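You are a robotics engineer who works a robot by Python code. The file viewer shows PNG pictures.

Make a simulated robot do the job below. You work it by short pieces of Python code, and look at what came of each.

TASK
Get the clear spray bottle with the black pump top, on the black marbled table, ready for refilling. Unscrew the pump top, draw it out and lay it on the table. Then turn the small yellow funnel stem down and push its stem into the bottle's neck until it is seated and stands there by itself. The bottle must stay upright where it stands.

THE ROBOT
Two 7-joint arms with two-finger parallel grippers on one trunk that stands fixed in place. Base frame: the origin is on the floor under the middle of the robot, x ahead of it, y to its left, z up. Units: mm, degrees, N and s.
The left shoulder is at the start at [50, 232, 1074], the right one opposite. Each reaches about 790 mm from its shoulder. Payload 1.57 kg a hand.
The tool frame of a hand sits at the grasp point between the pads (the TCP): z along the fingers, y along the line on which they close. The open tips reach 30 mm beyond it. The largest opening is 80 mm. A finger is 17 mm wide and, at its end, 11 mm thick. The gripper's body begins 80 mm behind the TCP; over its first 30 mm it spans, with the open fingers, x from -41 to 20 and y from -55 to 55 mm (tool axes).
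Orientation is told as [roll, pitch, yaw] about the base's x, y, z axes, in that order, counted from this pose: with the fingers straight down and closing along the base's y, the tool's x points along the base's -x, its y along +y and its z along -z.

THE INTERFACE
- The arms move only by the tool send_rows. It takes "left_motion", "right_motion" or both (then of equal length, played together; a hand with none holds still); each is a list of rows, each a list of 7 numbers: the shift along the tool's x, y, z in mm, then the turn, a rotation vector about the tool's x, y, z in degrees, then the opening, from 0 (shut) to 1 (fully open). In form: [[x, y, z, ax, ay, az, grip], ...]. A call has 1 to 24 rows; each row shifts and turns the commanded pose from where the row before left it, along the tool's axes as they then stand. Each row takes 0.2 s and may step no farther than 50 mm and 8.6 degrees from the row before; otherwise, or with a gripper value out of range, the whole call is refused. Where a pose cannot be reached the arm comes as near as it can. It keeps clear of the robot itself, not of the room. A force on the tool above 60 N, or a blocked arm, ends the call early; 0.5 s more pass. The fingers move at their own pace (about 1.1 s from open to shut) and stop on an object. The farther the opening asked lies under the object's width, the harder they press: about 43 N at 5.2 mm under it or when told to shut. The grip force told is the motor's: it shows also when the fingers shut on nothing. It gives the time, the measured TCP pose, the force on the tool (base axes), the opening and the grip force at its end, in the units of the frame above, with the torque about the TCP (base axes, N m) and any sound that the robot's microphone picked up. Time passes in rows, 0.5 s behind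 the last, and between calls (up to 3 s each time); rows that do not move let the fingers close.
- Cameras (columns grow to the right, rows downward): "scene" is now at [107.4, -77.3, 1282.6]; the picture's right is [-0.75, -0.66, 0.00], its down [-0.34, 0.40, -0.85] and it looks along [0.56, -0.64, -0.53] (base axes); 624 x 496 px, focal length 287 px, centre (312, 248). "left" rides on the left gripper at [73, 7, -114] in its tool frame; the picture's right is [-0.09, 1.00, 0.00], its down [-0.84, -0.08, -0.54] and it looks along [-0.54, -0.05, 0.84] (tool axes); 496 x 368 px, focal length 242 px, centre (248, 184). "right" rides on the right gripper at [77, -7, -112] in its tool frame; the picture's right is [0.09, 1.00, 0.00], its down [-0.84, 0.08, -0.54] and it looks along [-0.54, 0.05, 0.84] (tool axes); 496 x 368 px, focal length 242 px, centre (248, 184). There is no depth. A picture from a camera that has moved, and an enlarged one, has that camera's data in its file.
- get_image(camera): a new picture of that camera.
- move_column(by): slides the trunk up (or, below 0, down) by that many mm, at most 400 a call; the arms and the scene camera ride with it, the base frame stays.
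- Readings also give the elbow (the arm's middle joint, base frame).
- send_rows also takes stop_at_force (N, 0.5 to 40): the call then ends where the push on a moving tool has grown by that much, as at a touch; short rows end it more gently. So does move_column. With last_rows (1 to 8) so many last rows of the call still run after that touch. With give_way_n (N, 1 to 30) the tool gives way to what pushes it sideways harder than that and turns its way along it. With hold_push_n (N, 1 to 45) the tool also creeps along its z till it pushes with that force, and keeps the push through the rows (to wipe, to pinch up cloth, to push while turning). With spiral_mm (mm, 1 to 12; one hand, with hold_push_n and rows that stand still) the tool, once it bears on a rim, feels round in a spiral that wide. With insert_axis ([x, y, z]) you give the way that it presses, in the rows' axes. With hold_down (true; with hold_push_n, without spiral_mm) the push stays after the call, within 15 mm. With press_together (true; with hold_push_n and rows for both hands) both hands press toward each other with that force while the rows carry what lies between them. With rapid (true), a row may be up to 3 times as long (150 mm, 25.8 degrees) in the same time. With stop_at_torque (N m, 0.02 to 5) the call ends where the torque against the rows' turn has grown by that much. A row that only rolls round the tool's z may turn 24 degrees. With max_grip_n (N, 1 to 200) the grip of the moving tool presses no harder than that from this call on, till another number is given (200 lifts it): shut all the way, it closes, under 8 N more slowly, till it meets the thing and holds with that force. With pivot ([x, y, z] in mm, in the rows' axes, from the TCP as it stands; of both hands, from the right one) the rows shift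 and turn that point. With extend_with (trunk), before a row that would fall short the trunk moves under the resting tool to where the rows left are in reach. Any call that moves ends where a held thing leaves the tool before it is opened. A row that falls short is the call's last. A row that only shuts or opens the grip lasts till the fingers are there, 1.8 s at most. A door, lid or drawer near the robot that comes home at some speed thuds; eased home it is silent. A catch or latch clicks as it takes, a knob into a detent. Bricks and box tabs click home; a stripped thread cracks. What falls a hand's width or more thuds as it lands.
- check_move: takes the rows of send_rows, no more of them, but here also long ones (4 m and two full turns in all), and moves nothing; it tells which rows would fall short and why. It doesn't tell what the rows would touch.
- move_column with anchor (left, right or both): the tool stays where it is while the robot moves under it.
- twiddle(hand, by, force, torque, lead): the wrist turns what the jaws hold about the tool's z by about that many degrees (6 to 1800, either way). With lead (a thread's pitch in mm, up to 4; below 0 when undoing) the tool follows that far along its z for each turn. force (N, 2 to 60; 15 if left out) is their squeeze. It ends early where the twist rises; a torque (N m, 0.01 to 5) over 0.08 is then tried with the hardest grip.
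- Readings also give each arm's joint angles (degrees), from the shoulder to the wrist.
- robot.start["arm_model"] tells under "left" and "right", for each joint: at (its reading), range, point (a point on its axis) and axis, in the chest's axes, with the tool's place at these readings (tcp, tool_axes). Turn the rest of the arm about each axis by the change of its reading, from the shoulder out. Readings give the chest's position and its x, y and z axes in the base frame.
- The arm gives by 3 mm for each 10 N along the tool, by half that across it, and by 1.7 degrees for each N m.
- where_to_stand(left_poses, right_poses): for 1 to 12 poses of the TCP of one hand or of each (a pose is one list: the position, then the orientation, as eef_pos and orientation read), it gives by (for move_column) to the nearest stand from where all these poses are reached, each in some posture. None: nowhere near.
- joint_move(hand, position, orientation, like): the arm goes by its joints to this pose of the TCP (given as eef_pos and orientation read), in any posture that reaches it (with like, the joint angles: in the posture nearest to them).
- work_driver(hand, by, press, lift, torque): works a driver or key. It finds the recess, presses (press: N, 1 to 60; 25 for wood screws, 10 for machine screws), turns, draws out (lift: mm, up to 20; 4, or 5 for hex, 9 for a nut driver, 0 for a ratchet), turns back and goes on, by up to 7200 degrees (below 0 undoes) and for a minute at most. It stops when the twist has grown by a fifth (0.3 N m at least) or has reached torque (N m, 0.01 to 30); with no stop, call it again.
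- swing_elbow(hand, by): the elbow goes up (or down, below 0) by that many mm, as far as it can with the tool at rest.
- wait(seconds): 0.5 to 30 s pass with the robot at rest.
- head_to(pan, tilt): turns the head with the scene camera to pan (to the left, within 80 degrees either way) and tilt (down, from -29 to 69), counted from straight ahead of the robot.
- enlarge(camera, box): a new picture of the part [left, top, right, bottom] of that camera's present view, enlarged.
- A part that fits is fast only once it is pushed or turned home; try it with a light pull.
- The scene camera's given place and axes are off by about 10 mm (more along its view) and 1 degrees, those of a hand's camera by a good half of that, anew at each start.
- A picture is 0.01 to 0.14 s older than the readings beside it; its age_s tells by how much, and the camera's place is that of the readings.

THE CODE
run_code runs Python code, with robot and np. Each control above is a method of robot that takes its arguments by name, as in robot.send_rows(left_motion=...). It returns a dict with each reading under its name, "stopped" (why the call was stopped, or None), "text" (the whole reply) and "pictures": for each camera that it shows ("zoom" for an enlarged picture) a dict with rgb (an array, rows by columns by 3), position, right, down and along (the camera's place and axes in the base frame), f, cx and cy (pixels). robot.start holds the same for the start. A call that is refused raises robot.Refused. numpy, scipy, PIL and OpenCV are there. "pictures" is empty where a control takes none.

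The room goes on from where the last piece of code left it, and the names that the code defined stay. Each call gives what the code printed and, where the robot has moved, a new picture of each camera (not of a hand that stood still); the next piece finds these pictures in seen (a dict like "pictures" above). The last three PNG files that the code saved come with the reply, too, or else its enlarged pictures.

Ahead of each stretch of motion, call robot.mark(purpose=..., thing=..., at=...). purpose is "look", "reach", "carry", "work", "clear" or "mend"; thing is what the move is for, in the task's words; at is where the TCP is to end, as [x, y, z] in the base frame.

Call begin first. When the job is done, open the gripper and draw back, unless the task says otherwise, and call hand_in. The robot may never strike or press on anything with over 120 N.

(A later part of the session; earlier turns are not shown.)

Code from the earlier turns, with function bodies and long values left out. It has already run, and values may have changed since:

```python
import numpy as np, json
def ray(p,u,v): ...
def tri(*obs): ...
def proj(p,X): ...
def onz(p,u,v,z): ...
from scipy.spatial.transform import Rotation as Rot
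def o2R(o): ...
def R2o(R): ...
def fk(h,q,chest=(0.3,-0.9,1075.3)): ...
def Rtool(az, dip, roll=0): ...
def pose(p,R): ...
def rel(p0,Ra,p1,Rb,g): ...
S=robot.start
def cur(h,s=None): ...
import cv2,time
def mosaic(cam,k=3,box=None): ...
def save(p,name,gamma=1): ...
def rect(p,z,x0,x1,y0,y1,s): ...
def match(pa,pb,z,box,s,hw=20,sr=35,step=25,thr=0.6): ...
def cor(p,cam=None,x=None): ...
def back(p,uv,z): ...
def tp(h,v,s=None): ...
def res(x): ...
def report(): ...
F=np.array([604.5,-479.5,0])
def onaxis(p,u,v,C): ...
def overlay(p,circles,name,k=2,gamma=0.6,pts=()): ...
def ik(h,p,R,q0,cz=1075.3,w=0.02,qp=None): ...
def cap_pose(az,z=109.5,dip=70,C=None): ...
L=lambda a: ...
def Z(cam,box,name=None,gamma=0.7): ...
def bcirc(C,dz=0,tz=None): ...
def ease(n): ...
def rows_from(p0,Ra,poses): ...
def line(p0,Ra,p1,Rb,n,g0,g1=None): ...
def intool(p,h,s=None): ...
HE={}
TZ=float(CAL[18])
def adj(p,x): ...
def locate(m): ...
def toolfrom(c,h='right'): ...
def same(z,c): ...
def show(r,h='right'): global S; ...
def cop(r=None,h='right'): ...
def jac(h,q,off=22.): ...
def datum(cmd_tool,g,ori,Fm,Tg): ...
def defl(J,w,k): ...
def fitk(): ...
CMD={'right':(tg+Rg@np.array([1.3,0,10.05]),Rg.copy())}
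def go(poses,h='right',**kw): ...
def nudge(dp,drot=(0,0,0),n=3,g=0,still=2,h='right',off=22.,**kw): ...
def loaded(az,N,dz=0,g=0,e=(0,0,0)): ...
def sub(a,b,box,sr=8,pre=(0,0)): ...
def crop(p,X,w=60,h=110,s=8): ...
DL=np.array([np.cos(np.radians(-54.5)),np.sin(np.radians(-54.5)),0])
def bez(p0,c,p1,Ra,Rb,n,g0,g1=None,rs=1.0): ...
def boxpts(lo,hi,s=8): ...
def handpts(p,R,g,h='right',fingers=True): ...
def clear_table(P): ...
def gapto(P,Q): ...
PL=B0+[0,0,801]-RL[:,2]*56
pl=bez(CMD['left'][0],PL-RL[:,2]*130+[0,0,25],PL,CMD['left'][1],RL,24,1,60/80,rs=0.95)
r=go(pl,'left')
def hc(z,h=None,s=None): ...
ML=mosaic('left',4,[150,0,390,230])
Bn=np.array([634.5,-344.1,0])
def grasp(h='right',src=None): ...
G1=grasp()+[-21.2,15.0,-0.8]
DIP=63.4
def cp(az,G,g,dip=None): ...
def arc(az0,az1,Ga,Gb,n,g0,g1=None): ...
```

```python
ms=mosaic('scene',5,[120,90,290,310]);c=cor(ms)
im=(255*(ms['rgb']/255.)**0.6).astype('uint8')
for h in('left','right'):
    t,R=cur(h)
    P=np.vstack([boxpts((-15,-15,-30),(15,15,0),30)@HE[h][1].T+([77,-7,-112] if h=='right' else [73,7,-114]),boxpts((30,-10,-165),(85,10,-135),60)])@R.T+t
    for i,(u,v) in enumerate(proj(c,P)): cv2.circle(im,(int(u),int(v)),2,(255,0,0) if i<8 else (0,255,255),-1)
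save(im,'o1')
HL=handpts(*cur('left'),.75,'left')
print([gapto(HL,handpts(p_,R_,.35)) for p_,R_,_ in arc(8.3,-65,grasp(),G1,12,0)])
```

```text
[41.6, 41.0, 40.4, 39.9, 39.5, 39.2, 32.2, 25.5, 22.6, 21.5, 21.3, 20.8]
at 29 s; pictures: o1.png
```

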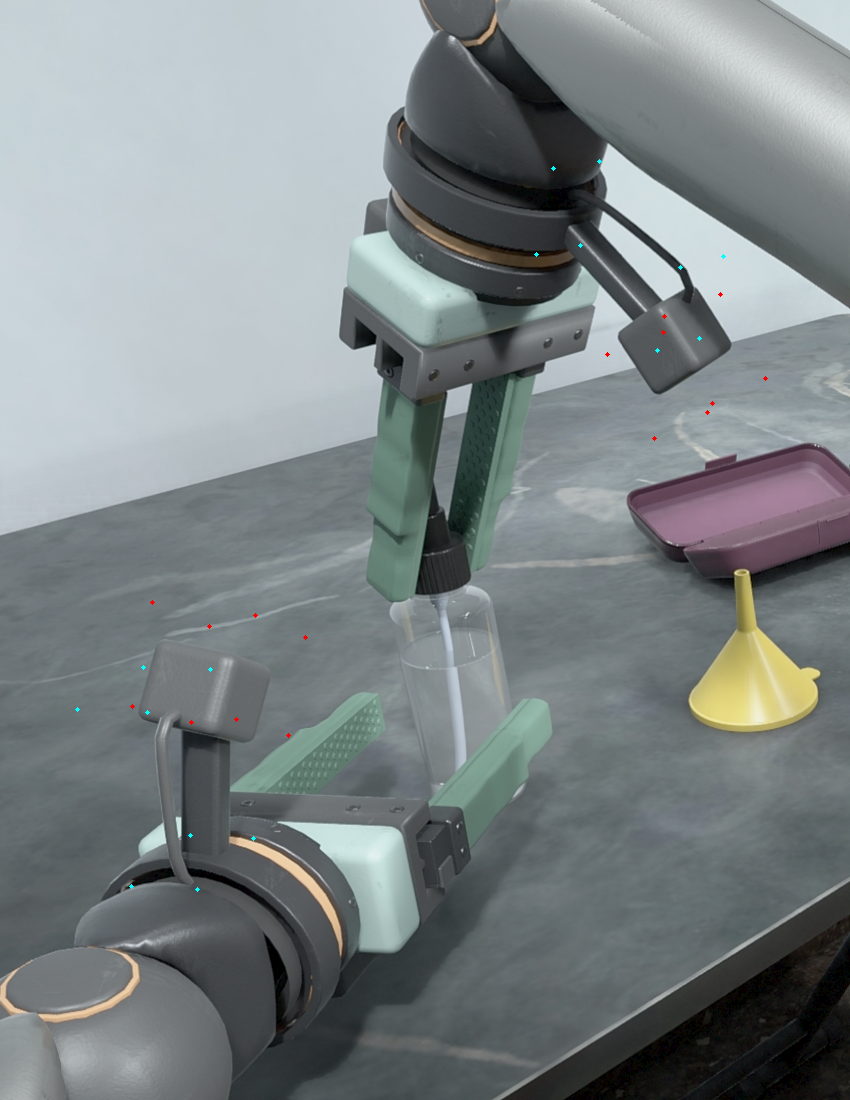

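```python
robot.mark(purpose='mend',thing='spray bottle, slid into the reach of the holding hand',at=L(cp(-68,G1,0)[0]))
r=go(arc(8.3,-68,grasp(),G1,13,0));show(r,'left')
ML=mosaic('left',4,[150,0,390,270])
Bn=tp('left',[0,0,26])*[1,1,0];print(Bn)
overlay(hc(ML),bcirc(Bn,tz=TZ+2),'o1',k=1,pts=[tp('left',[8.5,31.2,30]),tp('left',[8.5,-31.2,30]),tp('left',[-8.5,-31.2,30])])
z4=Z('right',[150,0,350,148],'o2',0.6)
```

```text
t 31.7 stop None grasp [ 613.8 -329.1  860.9] ori [0.1, -26.7, -68.0] F [ 0.8 -0.4  0.6] Tg [ 0.02  0.09 -0.02] gap 27.2 42.7 q [ 108   20  -85   42   65 -108   81] cz 884.1
t 31.7 stop None grasp [ 611.5 -323.4  802.7] ori [-2.2, 85.5, 123.4] F [-0.2  0.  -0.6] Tg [-0.04  0.04  0.03] gap 60.3 0.1 q [ 82 -24 -92  34 -12  -4 -83] cz 884.1
[ 613.79 -326.67    0.  ]
at 32 s; pictures: scene, right, o1.png, o2.png
```

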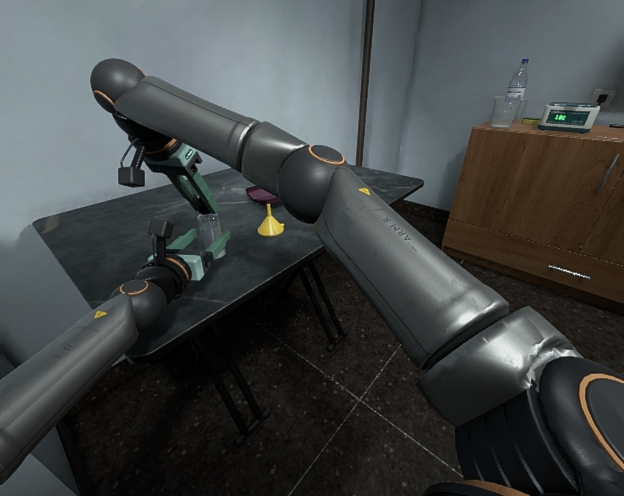

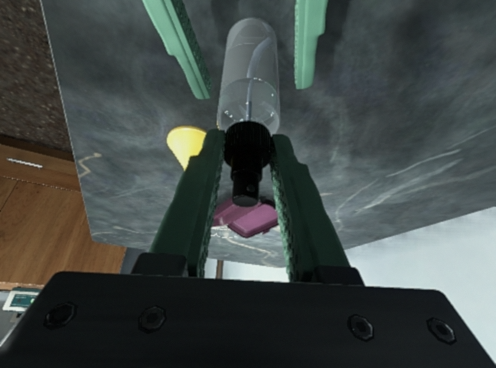

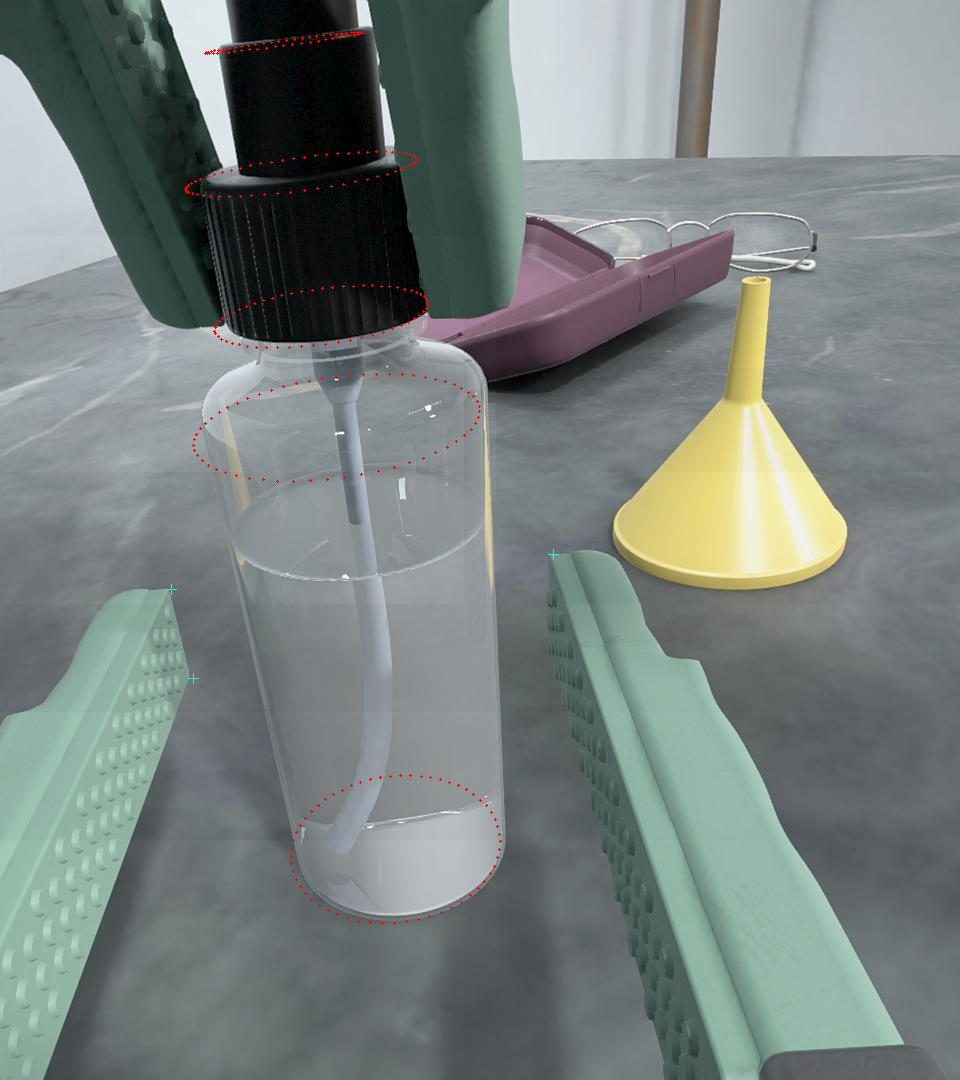

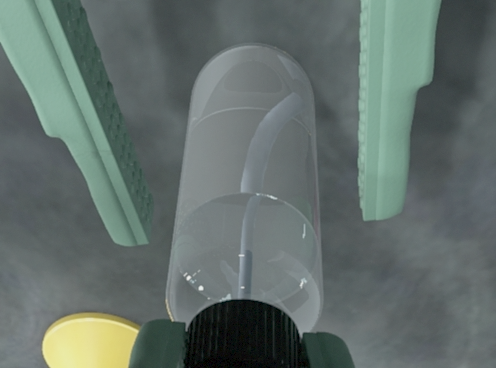

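```python
c=hc(z4);a=onz(c,151,243,811);b=onz(c,363,220,811);mid=(a+b)/2;d=grasp(src=cur('right'))-mid
print(a,b,np.linalg.norm(a-b),'axis beyond tips',d@DL,'lat',d@[.81,.58,0])
G1=G1-DL*2+np.array([.81,.58,0])*1.1
def go2(pr,pl,**kw):
    r=robot.send_rows(right_motion=rows_from(*CMD['right'],pr),left_motion=rows_from(*CMD['left'],pl),**kw)
    CMD['right']=pr[-1][:2];CMD['left']=pl[-1][:2];show(r,'left');return show(r)
robot.mark(purpose='reach',thing='spray bottle, to hold it with the left hand',at=L(PL))
r=go2([cp(-68,G1,0)]*5,[(*CMD['left'],g) for g in(52/80,45/80,0,0,0)])
z4=Z('right',[150,0,350,148],'o2',0.6)
```

```text
[ 590.8 -345.2  811. ] [ 640.5 -309.8  811. ] 61.018439835839814 axis beyond tips 0.21066380666802537 lat -2.36672539697003
t 33.3 stop None grasp [ 611.3 -323.5  802.6] ori [-1.3, 85.5, 124.2] F [ 0.08 -0.39  0.14] Tg [-0.02  0.02 -0.01] gap 39.9 42.2 q [ 82 -23 -92  34 -12  -4 -83] cz 884.1
t 33.3 stop None grasp [ 613.  -326.2  860.2] ori [0.2, -26.9, -67.9] F [ 0.51 -0.01 -0.35] Tg [ 0.02 -0.02 -0.  ] gap 27.2 42.6 q [ 108   21  -85   42   65 -108   82] cz 884.1
at 33 s; pictures: scene, left, o2.png
```

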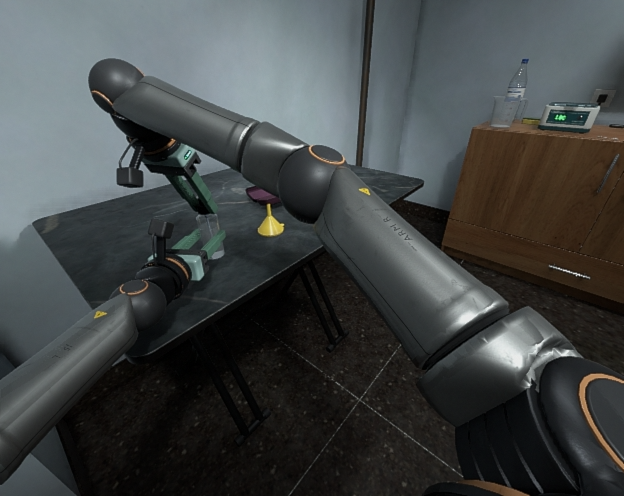

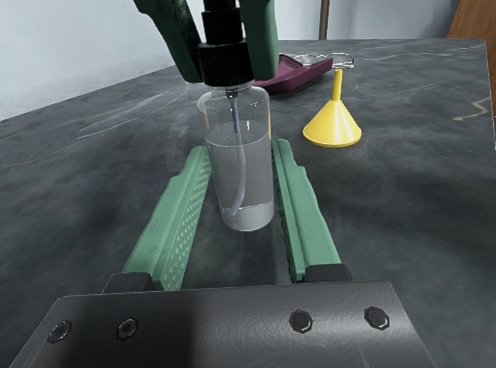

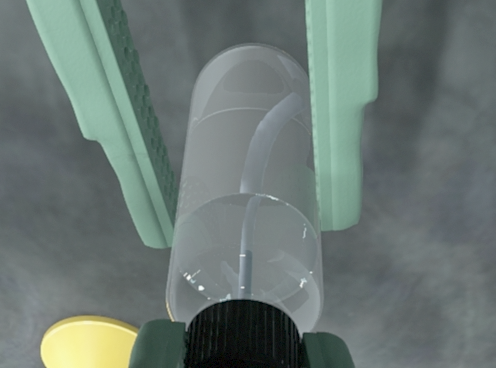

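```python
EO=0.7
def ev(az): return np.array([np.cos(np.radians(az)),np.sin(np.radians(az)),0])
AX=G1+EO*ev(-68)
def turn(az0,az1,z0,z1,n,g0,g1=None):
    g1=g0 if g1 is None else g1
    return [cp(az0+(az1-az0)*s,AX-EO*ev(az0+(az1-az0)*s)+[0,0,z0+(z1-z0)*s],g0+(g1-g0)*s) for s in ease(n)]
NB=[175,20,295,130]
n0=Z('left',NB)
robot.mark(purpose='work',thing='unscrew the pump top',at=L(cp(48,G1,0)[0]))
r=go(turn(-68,-44,0,0.2,5,0));show(r,'left')
n1=Z('left',NB);save(np.hstack([n0['rgb'],n1['rgb']]),'o1',0.6)
z4=Z('right',[150,0,350,148],'o2',0.6)
```

```text
t 34.5 stop None grasp [ 613.7 -325.8  860.9] ori [0.4, -27.1, -44.4] F [ 0.2 -0.6  2.1] Tg [ 0.08  0.03 -0.09] gap 27.2 43.1 q [ 108   32  -84   60   70 -101   67] cz 883.9
t 34.5 stop None grasp [ 611.6 -323.5  802.6] ori [-2.4, 85.5, 123.6] F [-0.3 -0.6  0.6] Tg [-0.07 -0.03  0.13] gap 39.9 42.3 q [ 82 -24 -92  34 -12  -4 -83] cz 883.9
at 35 s; pictures: scene, right, o1.png, o2.png
```

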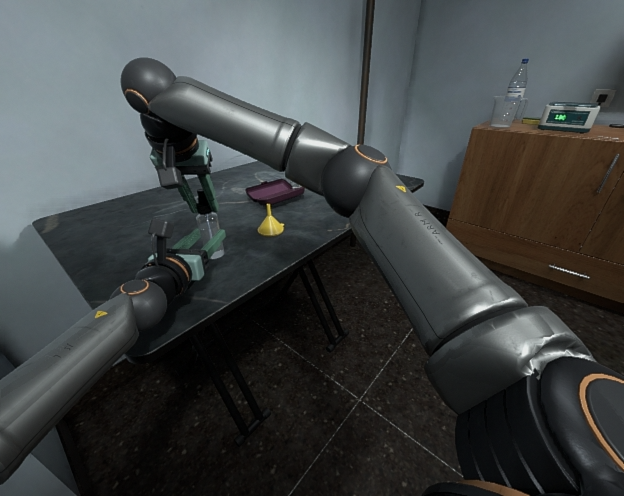

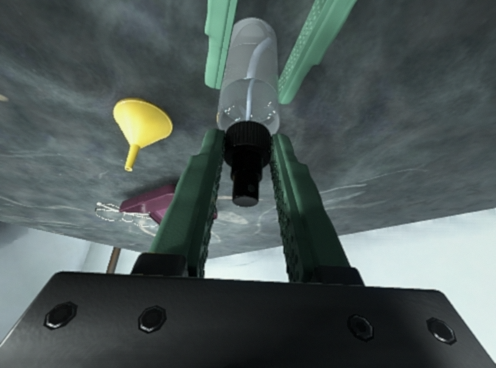

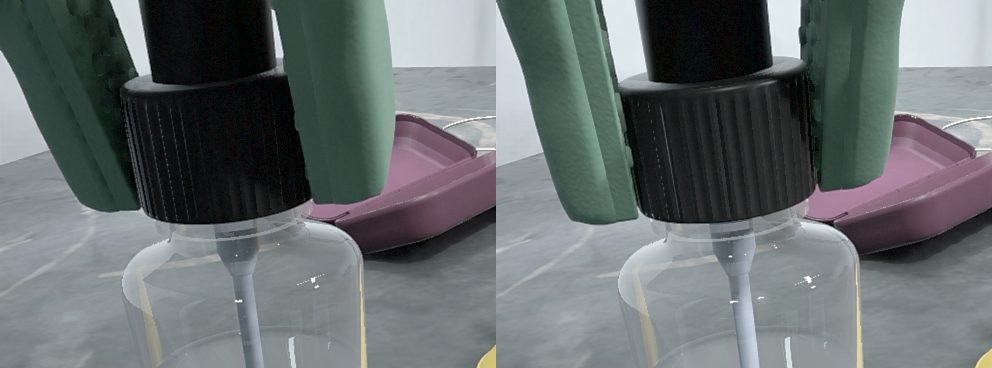

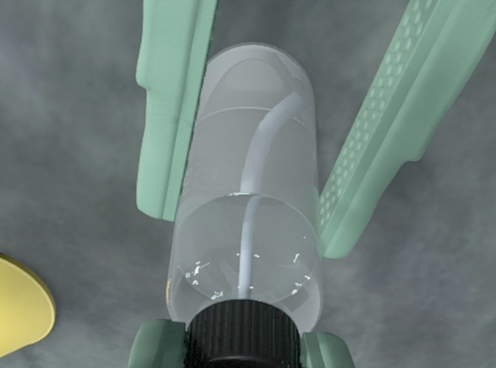

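```python
r=go(turn(-44,48,0.2,1.1,15,0));show(r,'left')
n1=Z('left',NB);save(np.hstack([n0['rgb'],n1['rgb']]),'o1',0.6)
z4=Z('right',[150,0,350,148],'o2',0.6)
```

```text
t 37.8 stop None grasp [ 613.3 -326.3  861.9] ori [0.0, -26.9, 48.1] F [-0.9  1.1  1.3] Tg [ 0.1  -0.02 -0.02] gap 27.2 42.9 q [103  38 -70  43  94 -96 -40] cz 884.1
t 37.8 stop None grasp [ 611.6 -323.6  802.6] ori [-0.9, 85.5, 124.6] F [-1.2 -1.6  0.1] Tg [0.   0.03 0.04] gap 39.9 43.0 q [ 82 -24 -91  34 -13  -4 -83] cz 884.1
at 38 s; pictures: scene, right, o1.png, o2.png
```

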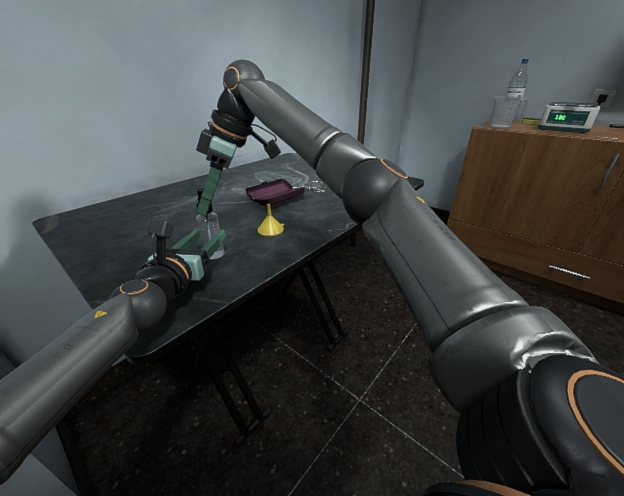

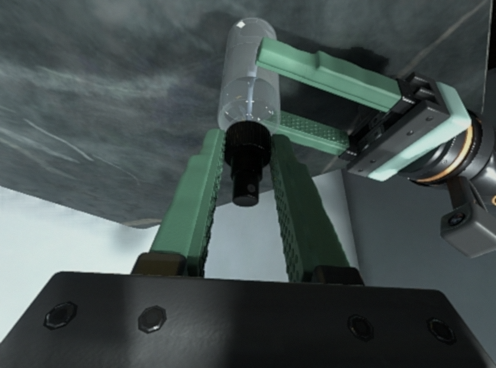

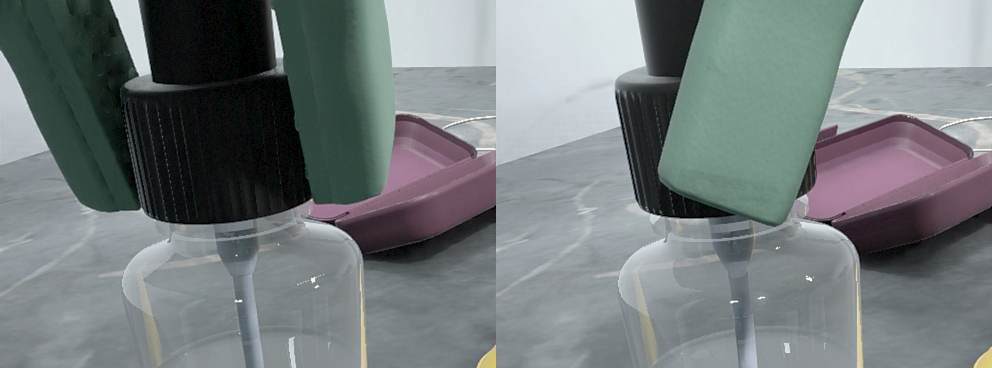

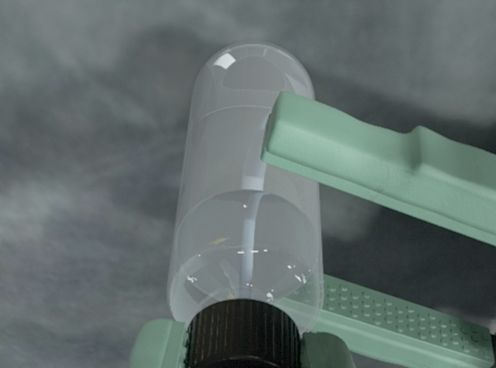

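```python
def trap(n):
    v=np.ones(n);v[0]=v[-1]=0.45;v[1]=v[-2]=0.85;return np.cumsum(v)/v.sum()
def turn(az0,az1,z0,z1,n,g0,g1=None):
    g1=g0 if g1 is None else g1
    return [cp(az0+(az1-az0)*s,AX-EO*ev(az0+(az1-az0)*s)+[0,0,z0+(z1-z0)*s],g0+(g1-g0)*s) for s in trap(n)]
rise=0.95;zc=1.1;NS=1
def stroke(pull=2.0,azend=48):
    global rise,zc,NS
    go([(*CMD['right'],38/80)]+turn(48,-68,zc,rise,15,38/80)+[(*turn(48,-68,zc,rise,15,0)[-1][:2],0)])
    za=grasp(src=cur('right'))[2];na=Z('left',NB)
    rise+=0.95*(azend+68)/116;zc=rise+pull
    n=int(np.ceil((azend+68)/8.55+1.4))
    ps=turn(-68,azend,rise-0.95*(azend+68)/116,zc,n,0)
    r=go(ps+[ps[-1]]*2);show(r,'left');NS+=1
    print('stroke',NS,'rose',grasp(src=cur('right'))[2]-za)
    nb=Z('left',NB);save(np.hstack([n0['rgb'],na['rgb'],nb['rgb']]),'o1',0.6)
stroke()
```

```text
t 42.4 stop None grasp [ 614.4 -324.   860. ] ori [0.1, -26.9, -67.8] F [-0.7 -0.5 -0.4] Tg [0.02 0.01 0.01] gap 27.1 42.5 q [ 108   20  -85   42   65 -108   82] cz 883.9
t 45.9 stop None grasp [ 614.3 -327.3  862.2] ori [-0.1, -26.9, 48.1] F [-1.39  1.39 -3.42] Tg [ 0.18  0.03 -0.01] gap 27.1 43.2 q [103  38 -69  42  94 -97 -40] cz 884.1
t 45.9 stop None grasp [ 611.3 -322.8  803.6] ori [-1.2, 85.7, 124.4] F [ 0.56 -1.86  3.61] Tg [-0.1   0.05  0.  ] gap 39.8 42.6 q [ 82 -24 -91  34 -13  -4 -83] cz 884.1
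stroke 2 rose 2.199999999999932
at 46 s; pictures: scene, o1.png
```

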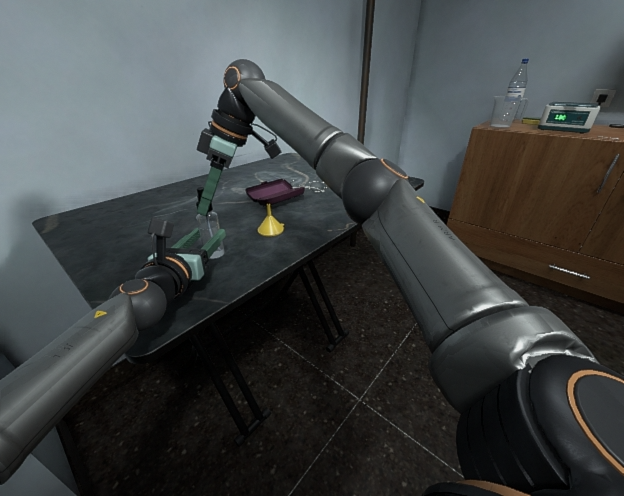

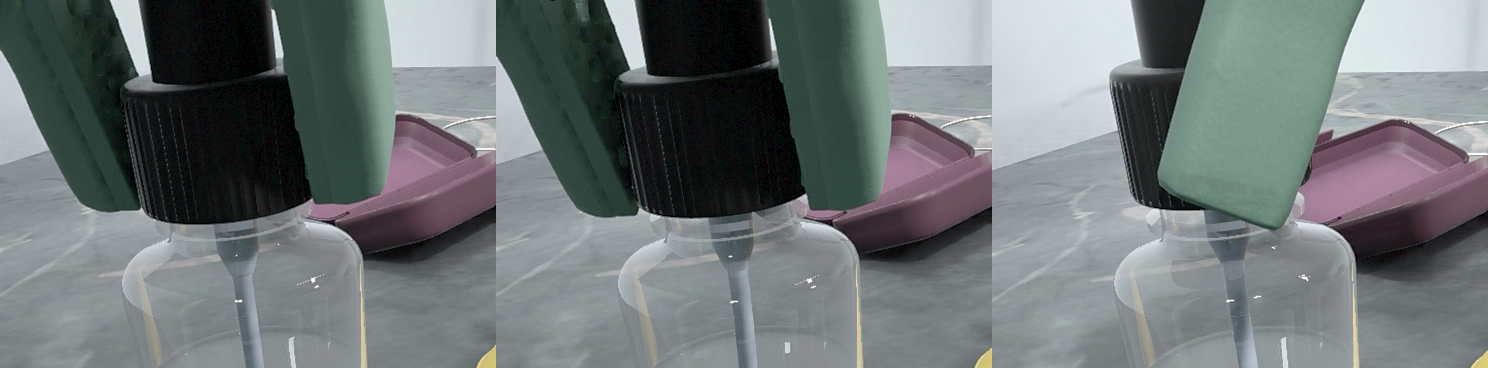

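```python
rise+=1.0
for i in range(3):
    stroke(pull=1.8)
    if S['left_mean force'][2]<1.5 or S['right_mean force'][2]>-1.5 or S['stopped']: break
z4=Z('right',[150,0,350,148],'o2',0.6)
```

```text
t 50.7 stop None grasp [ 614.6 -325.2  863.1] ori [0.3, -27.0, -68.1] F [-1.4 -1.2 -0.4] Tg [ 0.05 -0.03  0.03] gap 27.2 43.4 q [ 107   20  -84   42   63 -108   82] cz 883.4
t 54.2 stop None grasp [ 614.4 -327.4  864.5] ori [0.1, -27.0, 48.4] F [-1.92  0.91 -2.08] Tg [0.16 0.06 0.01] gap 27.2 42.7 q [103  37 -68  41  93 -97 -41] cz 883.8
t 54.2 stop None grasp [ 611.2 -322.2  804.6] ori [0.9, 85.7, 126.5] F [ 2.14 -0.89  2.96] Tg [-0.13  0.08  0.  ] gap 39.8 42.6 q [ 82 -24 -91  34 -13  -4 -83] cz 883.8
stroke 3 rose 1.3997611544308484
t 59.1 stop None grasp [ 613.4 -326.8  862.5] ori [0.1, -26.8, -67.9] F [ 0.1 -0.5  0. ] Tg [0.01 0.   0.02] gap 27.2 42.7 q [ 107   20  -82   41   62 -108   81] cz 884.4
t 62.8 stop None grasp [ 613.5 -328.   863.6] ori [-0.2, -26.8, 48.2] F [-0.05  1.13 -0.35] Tg [ 0.05 -0.07  0.01] gap 27.1 43.5 q [103  38 -68  42  92 -98 -40] cz 884.0
t 62.8 stop None grasp [ 611.3 -321.5  802.1] ori [-3.4, 85.5, 122.2] F [ 0.47 -1.22  0.47] Tg [ 0.04 -0.04 -0.  ] gap 39.9 42.3 q [ 82 -24 -92  34 -12  -4 -83] cz 884.0
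stroke 4 rose 1.100089725958469
at 63 s; pictures: scene, o1.png, o2.png
```

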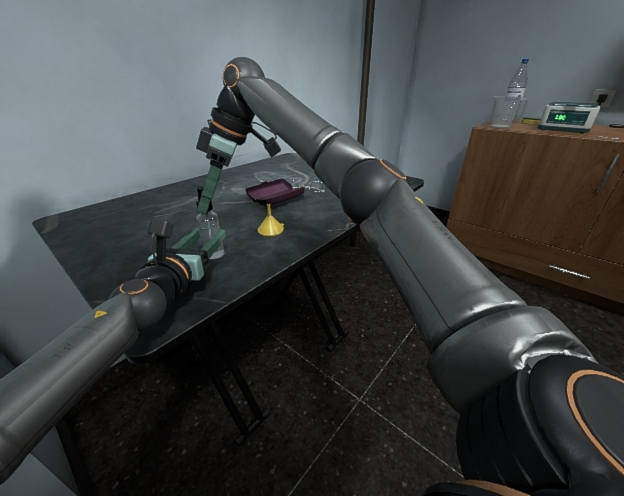

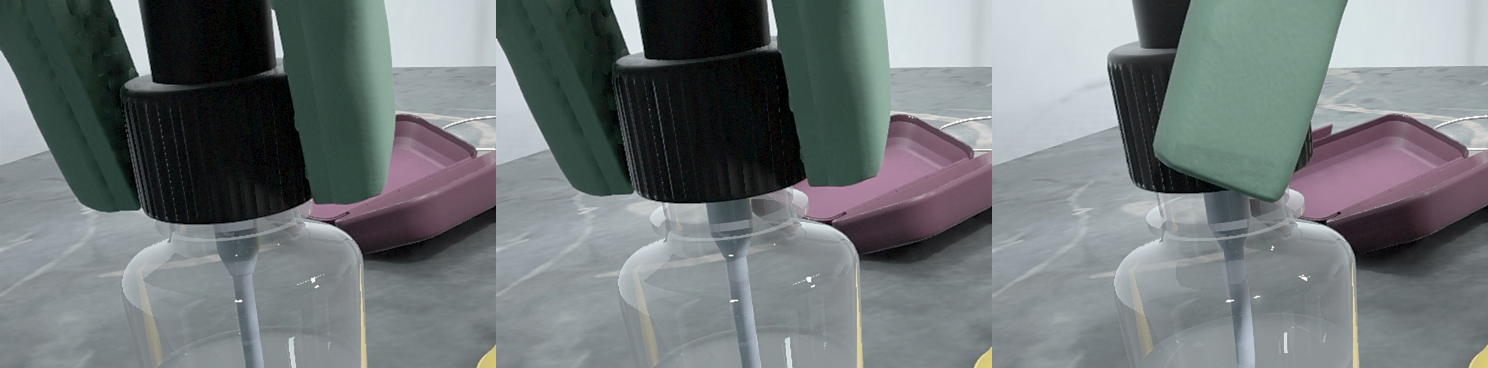

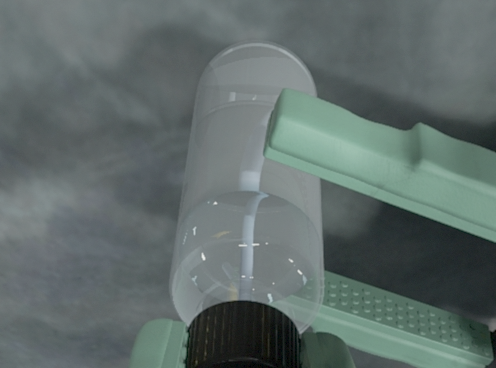

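```python
print(grasp())
r=nudge([0,0,3],n=2);show(r,'left')
n1=Z('left',NB);save(np.hstack([n0['rgb'],n1['rgb']]),'o1',0.6)
```

```text
[ 613.22 -328.04  866.83]
t 63.9 stop None grasp [ 614.3 -326.7  868.1] ori [-0.2, -26.5, 48.2] F [ 0.16  0.03 -0.32] Tg [ 0.01 -0.02  0.01] gap 27.1 42.8 q [103  37 -68  41  92 -98 -40] cz 883.9
t 63.9 stop None grasp [ 611.8 -320.9  802. ] ori [-1.3, 85.5, 124.4] F [-0.4  -0.72  0.24] Tg [-0.05  0.    0.04] gap 39.9 42.9 q [ 82 -24 -92  34 -12  -4 -83] cz 883.9
at 64 s; pictures: scene, right, o1.png
```

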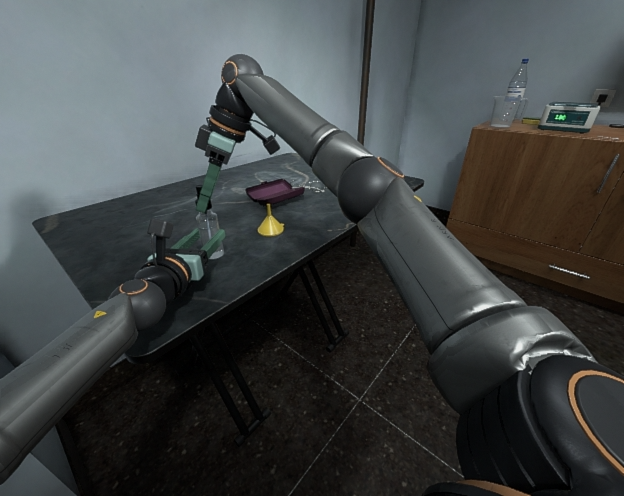

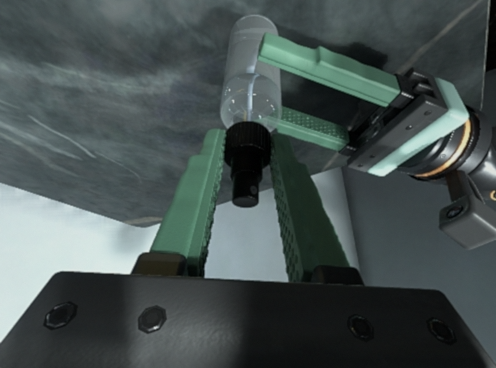

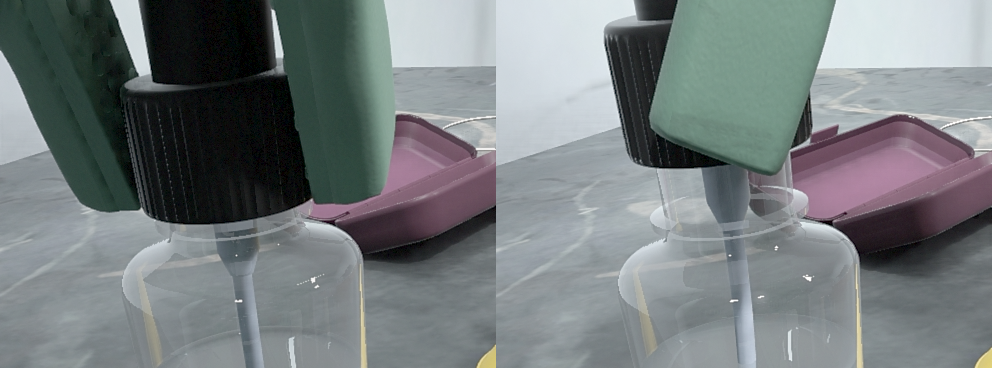

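```python
Ga=grasp();Gb=np.array([612.6,-326.8,860.2+72])
ps=[]
for s in ease(11):
    u=np.clip((s-0.12)/0.88,0,1)
    ps.append(cp(48+(0-48)*u,Ga+(Gb-Ga)*s,0))
print(robot.check_move(right_motion=rows_from(*CMD['right'],ps+[cp(-10,Gb+[-2,-9,52],0)]))['text'])
robot.mark(purpose='work',thing='draw the pump top out of the bottle',at=L(cp(-10,Gb+[-2,-9,52],0)[0]))
r=go(ps);show(r,'left')
z4=Z('right',[150,0,350,148],'o2',0.6);z5=Z('scene',[150,150,270,246],'o3',0.6);n1=Z('left',[150,0,330,160],'o1',0.6)
```

```text
every row is in reach
t 66.5 stop None grasp [ 613.2 -325.8  930.7] ori [-0.2, -26.8, 0.2] F [ 0.5  0.6 -0.1] Tg [-0.    0.02  0.02] gap 27.1 43.6 q [112  36 -74  55  79 -98  17] cz 883.5
t 66.5 stop None grasp [ 611.6 -321.1  802. ] ori [-1.2, 85.5, 124.5] F [ 0.4 -0.9  0.6] Tg [ 0.    0.02 -0.03] gap 39.9 42.3 q [ 82 -24 -92  34 -12  -4 -82] cz 883.5
at 67 s; pictures: scene, right, o2.png, o3.png, o1.png
```

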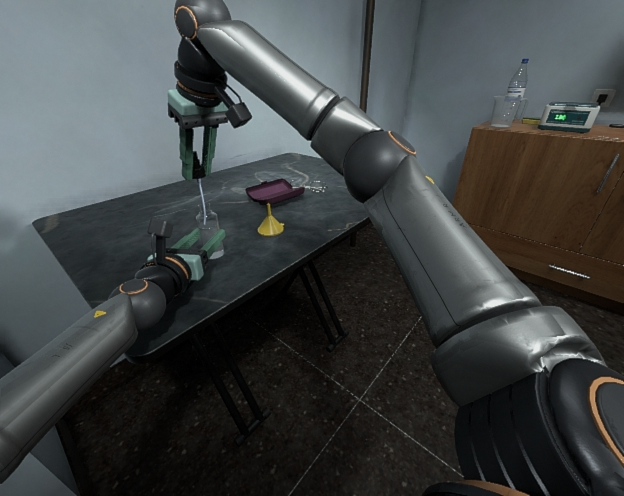

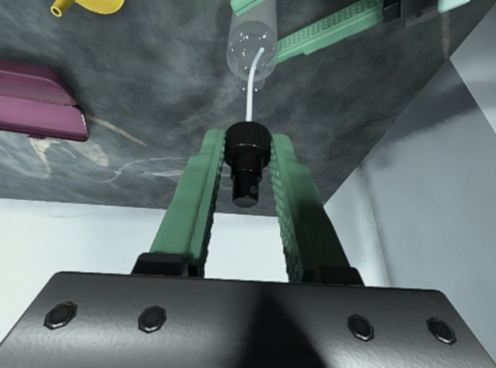

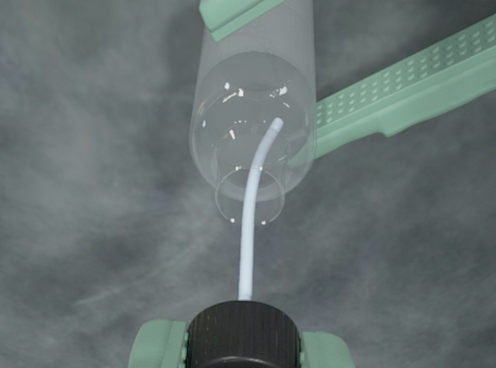

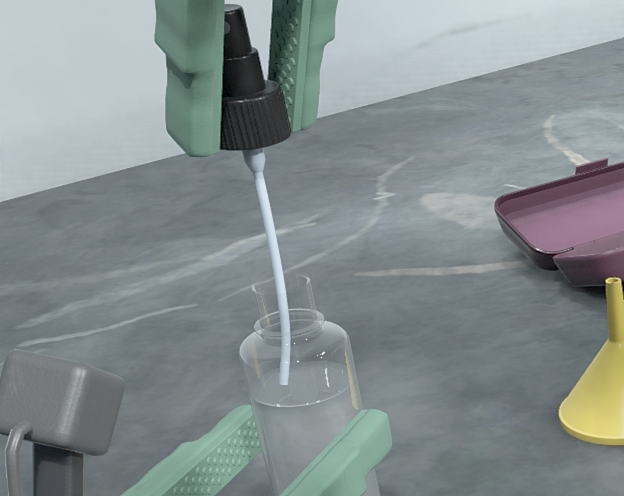

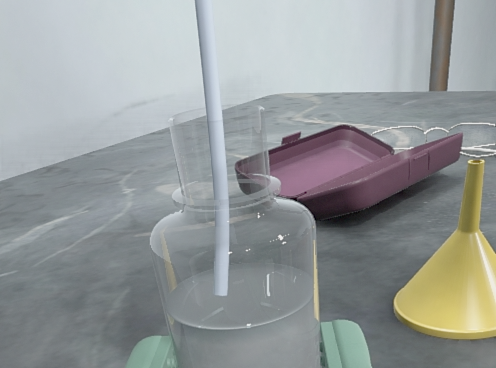

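```python
cr,cs,cl=hc(z4),cor(z5),hc(n1)
tip,e=tri((cr,278,121),(cs,284,383),(cl,220.5,294));print('tip',tip,e,tip-grasp(src=cur('right')))
nk,e=tri((cr,250,195),(cs,281,281),(cl,216,113));print('neck',nk,e)
print('neck outer',np.linalg.norm(onz(cr,215,192,nk[2])-onz(cr,285,198,nk[2])))
t,R=cur('right');TIP=R.T@(tip-t);PAX=R.T@np.array([0,0,-1.]);print(TIP,PAX)
n2=Z('left',[190,25,270,85],'o1',0.9);n3=Z('right',[215,45,290,100],'o2',0.8)
```

```text
tip [ 613.5 -317.4  825.1] [0.5, 0.8, 1.2] [   0.28    8.44 -105.56]
neck [ 613.7 -325.5  864.3] [0.7, 0.7, 1.0]
neck outer 21.100947846009216
[ 47.32   8.77 116.33] [0.45 0.   0.89]
at 67 s; pictures: o1.png, o2.png
```

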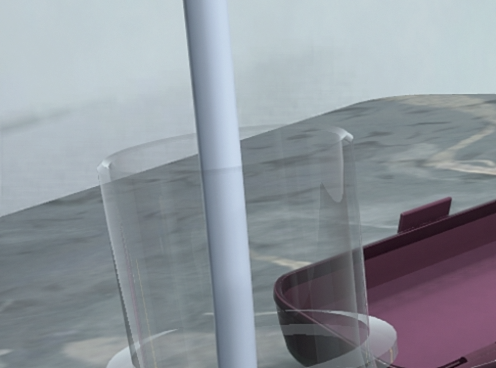

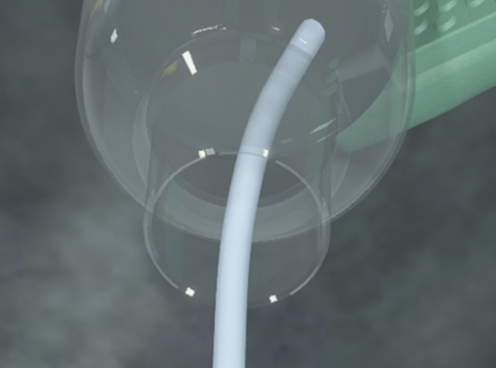

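```python
NK=nk.copy()
def cyl(C,r,z0,z1,r1=None):
    r1=r if r1 is None else r1;th=np.linspace(0,2*np.pi,30)
    return np.vstack([np.c_[C[0]+(r+(r1-r)*s)*np.cos(th),C[1]+(r+(r1-r)*s)*np.sin(th),np.full(30,TZ+z0+(z1-z0)*s)] for s in np.linspace(0,1,15)])
BOT=np.vstack([cyl(NK,20.5,0,95),cyl(NK,10.5,95,115.5)]);FUN=np.vstack([cyl(F,32,0,37,4.5),cyl(F,4.5,37,69)])
CASE=boxpts((690,-725,TZ),(840,-555,TZ+45),10)
def pump(p,R): return np.array([p+R@(np.array([0,0,22])+(TIP-[0,0,22])*s) for s in np.linspace(-.35,1,20)])
HL=handpts(*cur('left'),.5,'left')
CMD['right']=cur('right')
Ga=grasp();Gb=np.array([613.2,-333.5,Ga[2]+54])
up=[cp(0,Ga+(Gb-Ga)*np.array([s,min(1,s*1.4),s]),0) for s in (0.1,0.3,0.53,0.77,1)]
RD=Rtool(-38,26.7,0);GD=np.array([560,-595,TZ+14.2])
def bezg(Ps,Ra,Rb,ss,g0,g1=None,r0=0,r1=1):
    from math import comb
    g1=g0 if g1 is None else g1;rv=Rot.from_matrix(Ra.T@Rb).as_rotvec();out=[];n=len(Ps)-1
    for s in ss:
        R=Ra@Rot.from_rotvec(rv*np.clip((s-r0)/(r1-r0),0,1)).as_matrix()
        G=sum(comb(n,i)*s**i*(1-s)**(n-i)*np.array(P,float) for i,P in enumerate(Ps))
        out.append((G-R[:,2]*22,R,g0+(g1-g0)*s))
    return out
car=bezg([Gb,[560,-360,1005],[480,-540,930],GD+[0,0,18]],up[-1][1],RD,trap(21),0)
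rows=rows_from(*CMD['right'],[up[-1]]+car);print(np.linalg.norm(np.array(rows)[:,3:6],axis=1).max())
print(robot.check_move(right_motion=rows)['text'])
q=np.array(S['right_joint angles'])
for p_,R_,g in car:
    H=handpts(p_,R_,.35);P=pump(p_,R_);q,e=ik('right',p_,R_,q,884)
    print(clear_table(H),gapto(H,HL),gapto(H,BOT),gapto(H,FUN),'|',clear_table(P),gapto(P,BOT),gapto(P,FUN),gapto(P,HL),gapto(P,CASE),q.round(),e)
```

```text
7.824352613069889
every row is in reach
225.0 131.4 109.8 194.3 | 131.2 15.8 156.6 70.7 253.5 [ 119.   28.  -75.   37.   77. -103.    5.] 0.0
224.8 131.8 109.8 194.0 | 132.8 22.9 144.9 72.2 245.6 [ 120.   28.  -76.   37.   77. -104.   -1.] 0.0
223.4 133.4 109.7 192.3 | 134.4 41.0 130.4 75.6 235.3 [ 121.   28.  -78.   39.   76. -106.   -8.] 0.0
220.9 136.4 110.5 189.1 | 135.5 62.3 116.1 84.7 224.5 [ 121.   30.  -79.   42.   75. -108.  -14.] 0.0
217.2 142.2 110.4 184.8 | 136.3 83.3 103.1 98.6 213.7 [ 122.   32.  -81.   47.   74. -109.  -20.] 0.0
212.6 147.4 111.3 179.4 | 136.5 104.9 92.6 115.9 203.4 [ 122.   35.  -82.   51.   73. -110.  -25.] 0.0
206.9 153.8 114.8 172.0 | 136.3 123.2 86.0 135.1 193.9 [ 122.   38.  -84.   57.   72. -110.  -31.] 0.0
199.6 149.2 121.5 162.7 | 135.4 137.8 84.2 154.1 185.6 [ 122.   41.  -85.   62.   71. -110.  -37.] 0.0
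190.4 149.4 131.1 151.7 | 133.8 148.5 87.2 168.6 178.5 [ 122.   45.  -87.   68.   69. -109.  -43.] 0.0
180.2 154.3 143.2 140.2 | 131.5 155.4 94.2 178.3 172.8 [ 122.   49.  -89.   73.   67. -108.  -49.] 0.0
168.9 163.3 156.5 129.7 | 128.2 159.3 103.5 183.3 168.2 [ 121.   53.  -90.   79.   65. -106.  -55.] 0.0
156.8 176.1 166.6 120.6 | 123.9 164.2 110.1 184.0 163.9 [ 121.   57.  -92.   84.   63. -103.  -61.] 0.0
143.8 184.1 163.0 110.2 | 118.5 171.0 113.0 183.9 157.8 [ 120.   61.  -94.   88.   60. -100.  -67.] 0.0
129.8 183.7 152.7 99.8 | 111.7 177.3 112.8 185.6 149.4 [120.  65. -96.  92.  57. -96. -74.] 0.0
114.9 169.1 145.8 90.4 | 103.6 184.9 110.3 189.0 138.8 [118.  69. -97.  95.  53. -91. -80.] 0.0
99.2 156.6 143.7 83.6 | 93.9 194.1 107.1 194.2 125.9 [117.  73. -99.  98.  50. -86. -86.] 0.0
82.6 148.3 142.9 80.7 | 82.6 204.5 104.4 201.0 111.0 [ 115.   76. -102.   99.   46.  -80.  -92.] 0.0
65.0 145.5 147.7 81.9 | 69.5 215.8 104.0 209.2 94.0 [ 113.   78. -104.   99.   42.  -73.  -97.] 0.0
46.5 148.8 157.2 80.8 | 54.5 226.0 101.3 218.5 75.9 [ 111.   80. -106.   99.   39.  -66. -102.] 0.0
30.0 155.1 165.8 73.2 | 40.2 233.5 92.9 227.2 60.8 [ 108.   81. -108.   97.   35.  -59. -105.] 0.0
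21.0 159.5 170.0 69.7 | 32.1 236.9 89.5 231.6 52.3 [ 107.   81. -109.   96.   33.  -56. -106.] 0.0
at 67 s; pictures: scene
```

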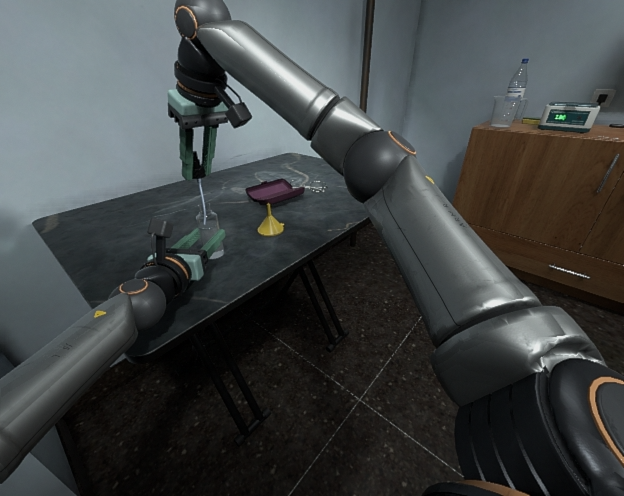

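```python
r=go(up);show(r,'left')
z5=Z('scene',[150,130,270,226],'o3',0.6)
if r['stopped'] is None and np.linalg.norm(r['right_ft_force'])<2.5:
    robot.mark(purpose='carry',thing='pump top, to lay it on the table',at=L(GD-RD[:,2]*22))
    r=go(car)
    z4=Z('right',[130,0,370,220],'o2',0.6);z5=Z('scene',[250,150,400,270],'o1',0.6)
```

```text
t 68.0 stop None grasp [ 614.5 -332.9  984.6] ori [-0.2, -26.6, 0.3] F [ 0.1 -0.1  0. ] Tg [ 0.   -0.01 -0.03] gap 27.1 43.0 q [ 119   28  -73   37   77 -102    8] cz 883.5
t 68.0 stop None grasp [ 611.5 -321.1  802. ] ori [-1.3, 85.5, 124.4] F [ 0.2  1.2 -0.3] Tg [ 0.02 -0.02 -0.02] gap 39.9 42.4 q [ 82 -24 -92  34 -12  -4 -82] cz 883.5
t 72.6 stop None grasp [ 561.2 -593.8  781.3] ori [-0.1, 63.2, 142.0] F [-0.2  0.2 -0.1] Tg [-0.01 -0.01 -0.01] gap 27.1 43.2 q [ 105   81 -107   96   34  -56 -107] cz 883.8
at 73 s; pictures: scene, right, o3.png, o2.png, o1.png
```

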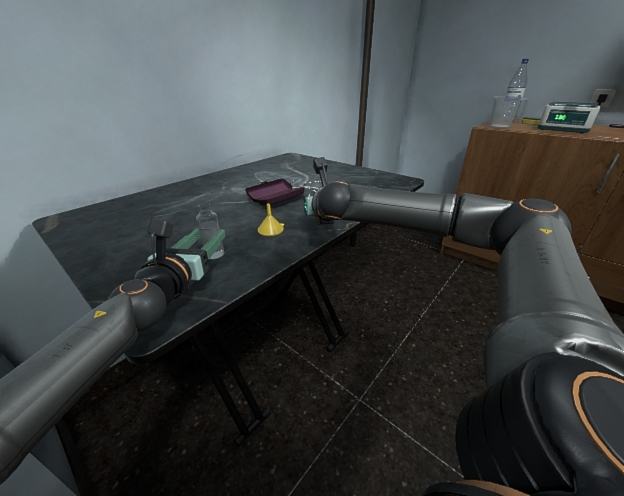

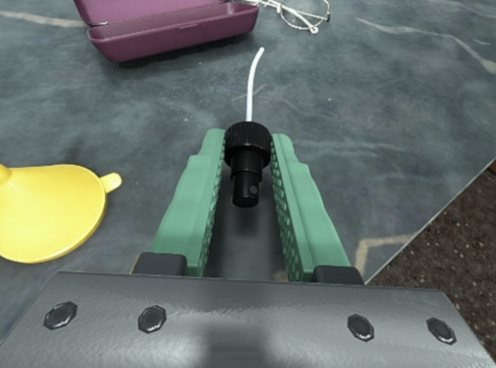

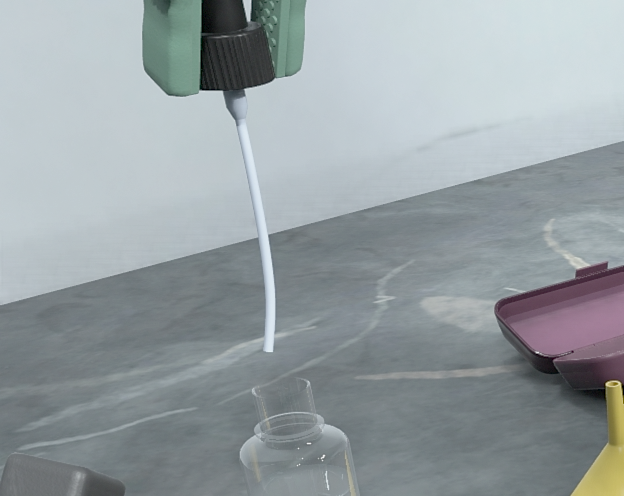

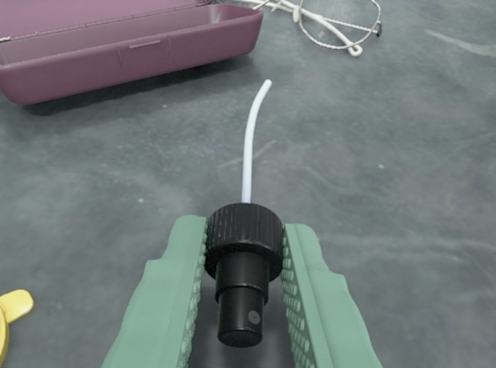

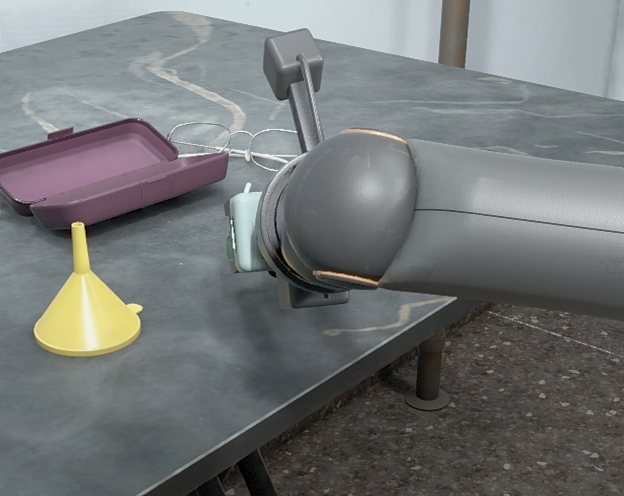

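```python
CMD['right']=cur('right')
p0,Ra=CMD['right']
r=go([(p0+[0,0,-d],Ra,0) for d in(5,10,14,16.5,18,19,20,21,22,23)],stop_at_force=2)
CMD['right']=cur('right')
if grasp()[2]<TZ+17:
    robot.mark(purpose='clear',thing='pump top',at=L(CMD['right'][0]+[-20,16,50]))
    r=go([(*CMD['right'],g/80) for g in(32,38,38)])
z4=Z('right',[130,0,370,220],'o2',0.6)
```

```text
t 74.5 stop stopped in row 7 (right hand): the force on the tool changed by as much as was asked; the commanded pose now lies on the row's line, as far along as the tool got grasp [ 561.2 -596.4  764.2] ori [-0.4, 63.3, 141.7] F [-0.3  0.1  0.6] Tg [ 0.02 -0.01 -0.02] gap 27.1 42.8 q [ 103   80 -107   95   31  -54 -104] cz 883.7
{'stopped in row 7 (right hand)': "the force on the tool changed by as much as was asked; the commanded pose now lies on the row's line, as far along as the tool got"}
t 75.6 stop None grasp [ 561.2 -596.4  764. ] ori [-0.4, 63.3, 141.7] F [-0.08  0.17 -0.17] Tg [ 0.01  0.04 -0.03] gap 38.0 0.0 q [ 103   80 -107   95   31  -54 -104] cz 883.8
at 76 s; pictures: scene, right, o2.png
```

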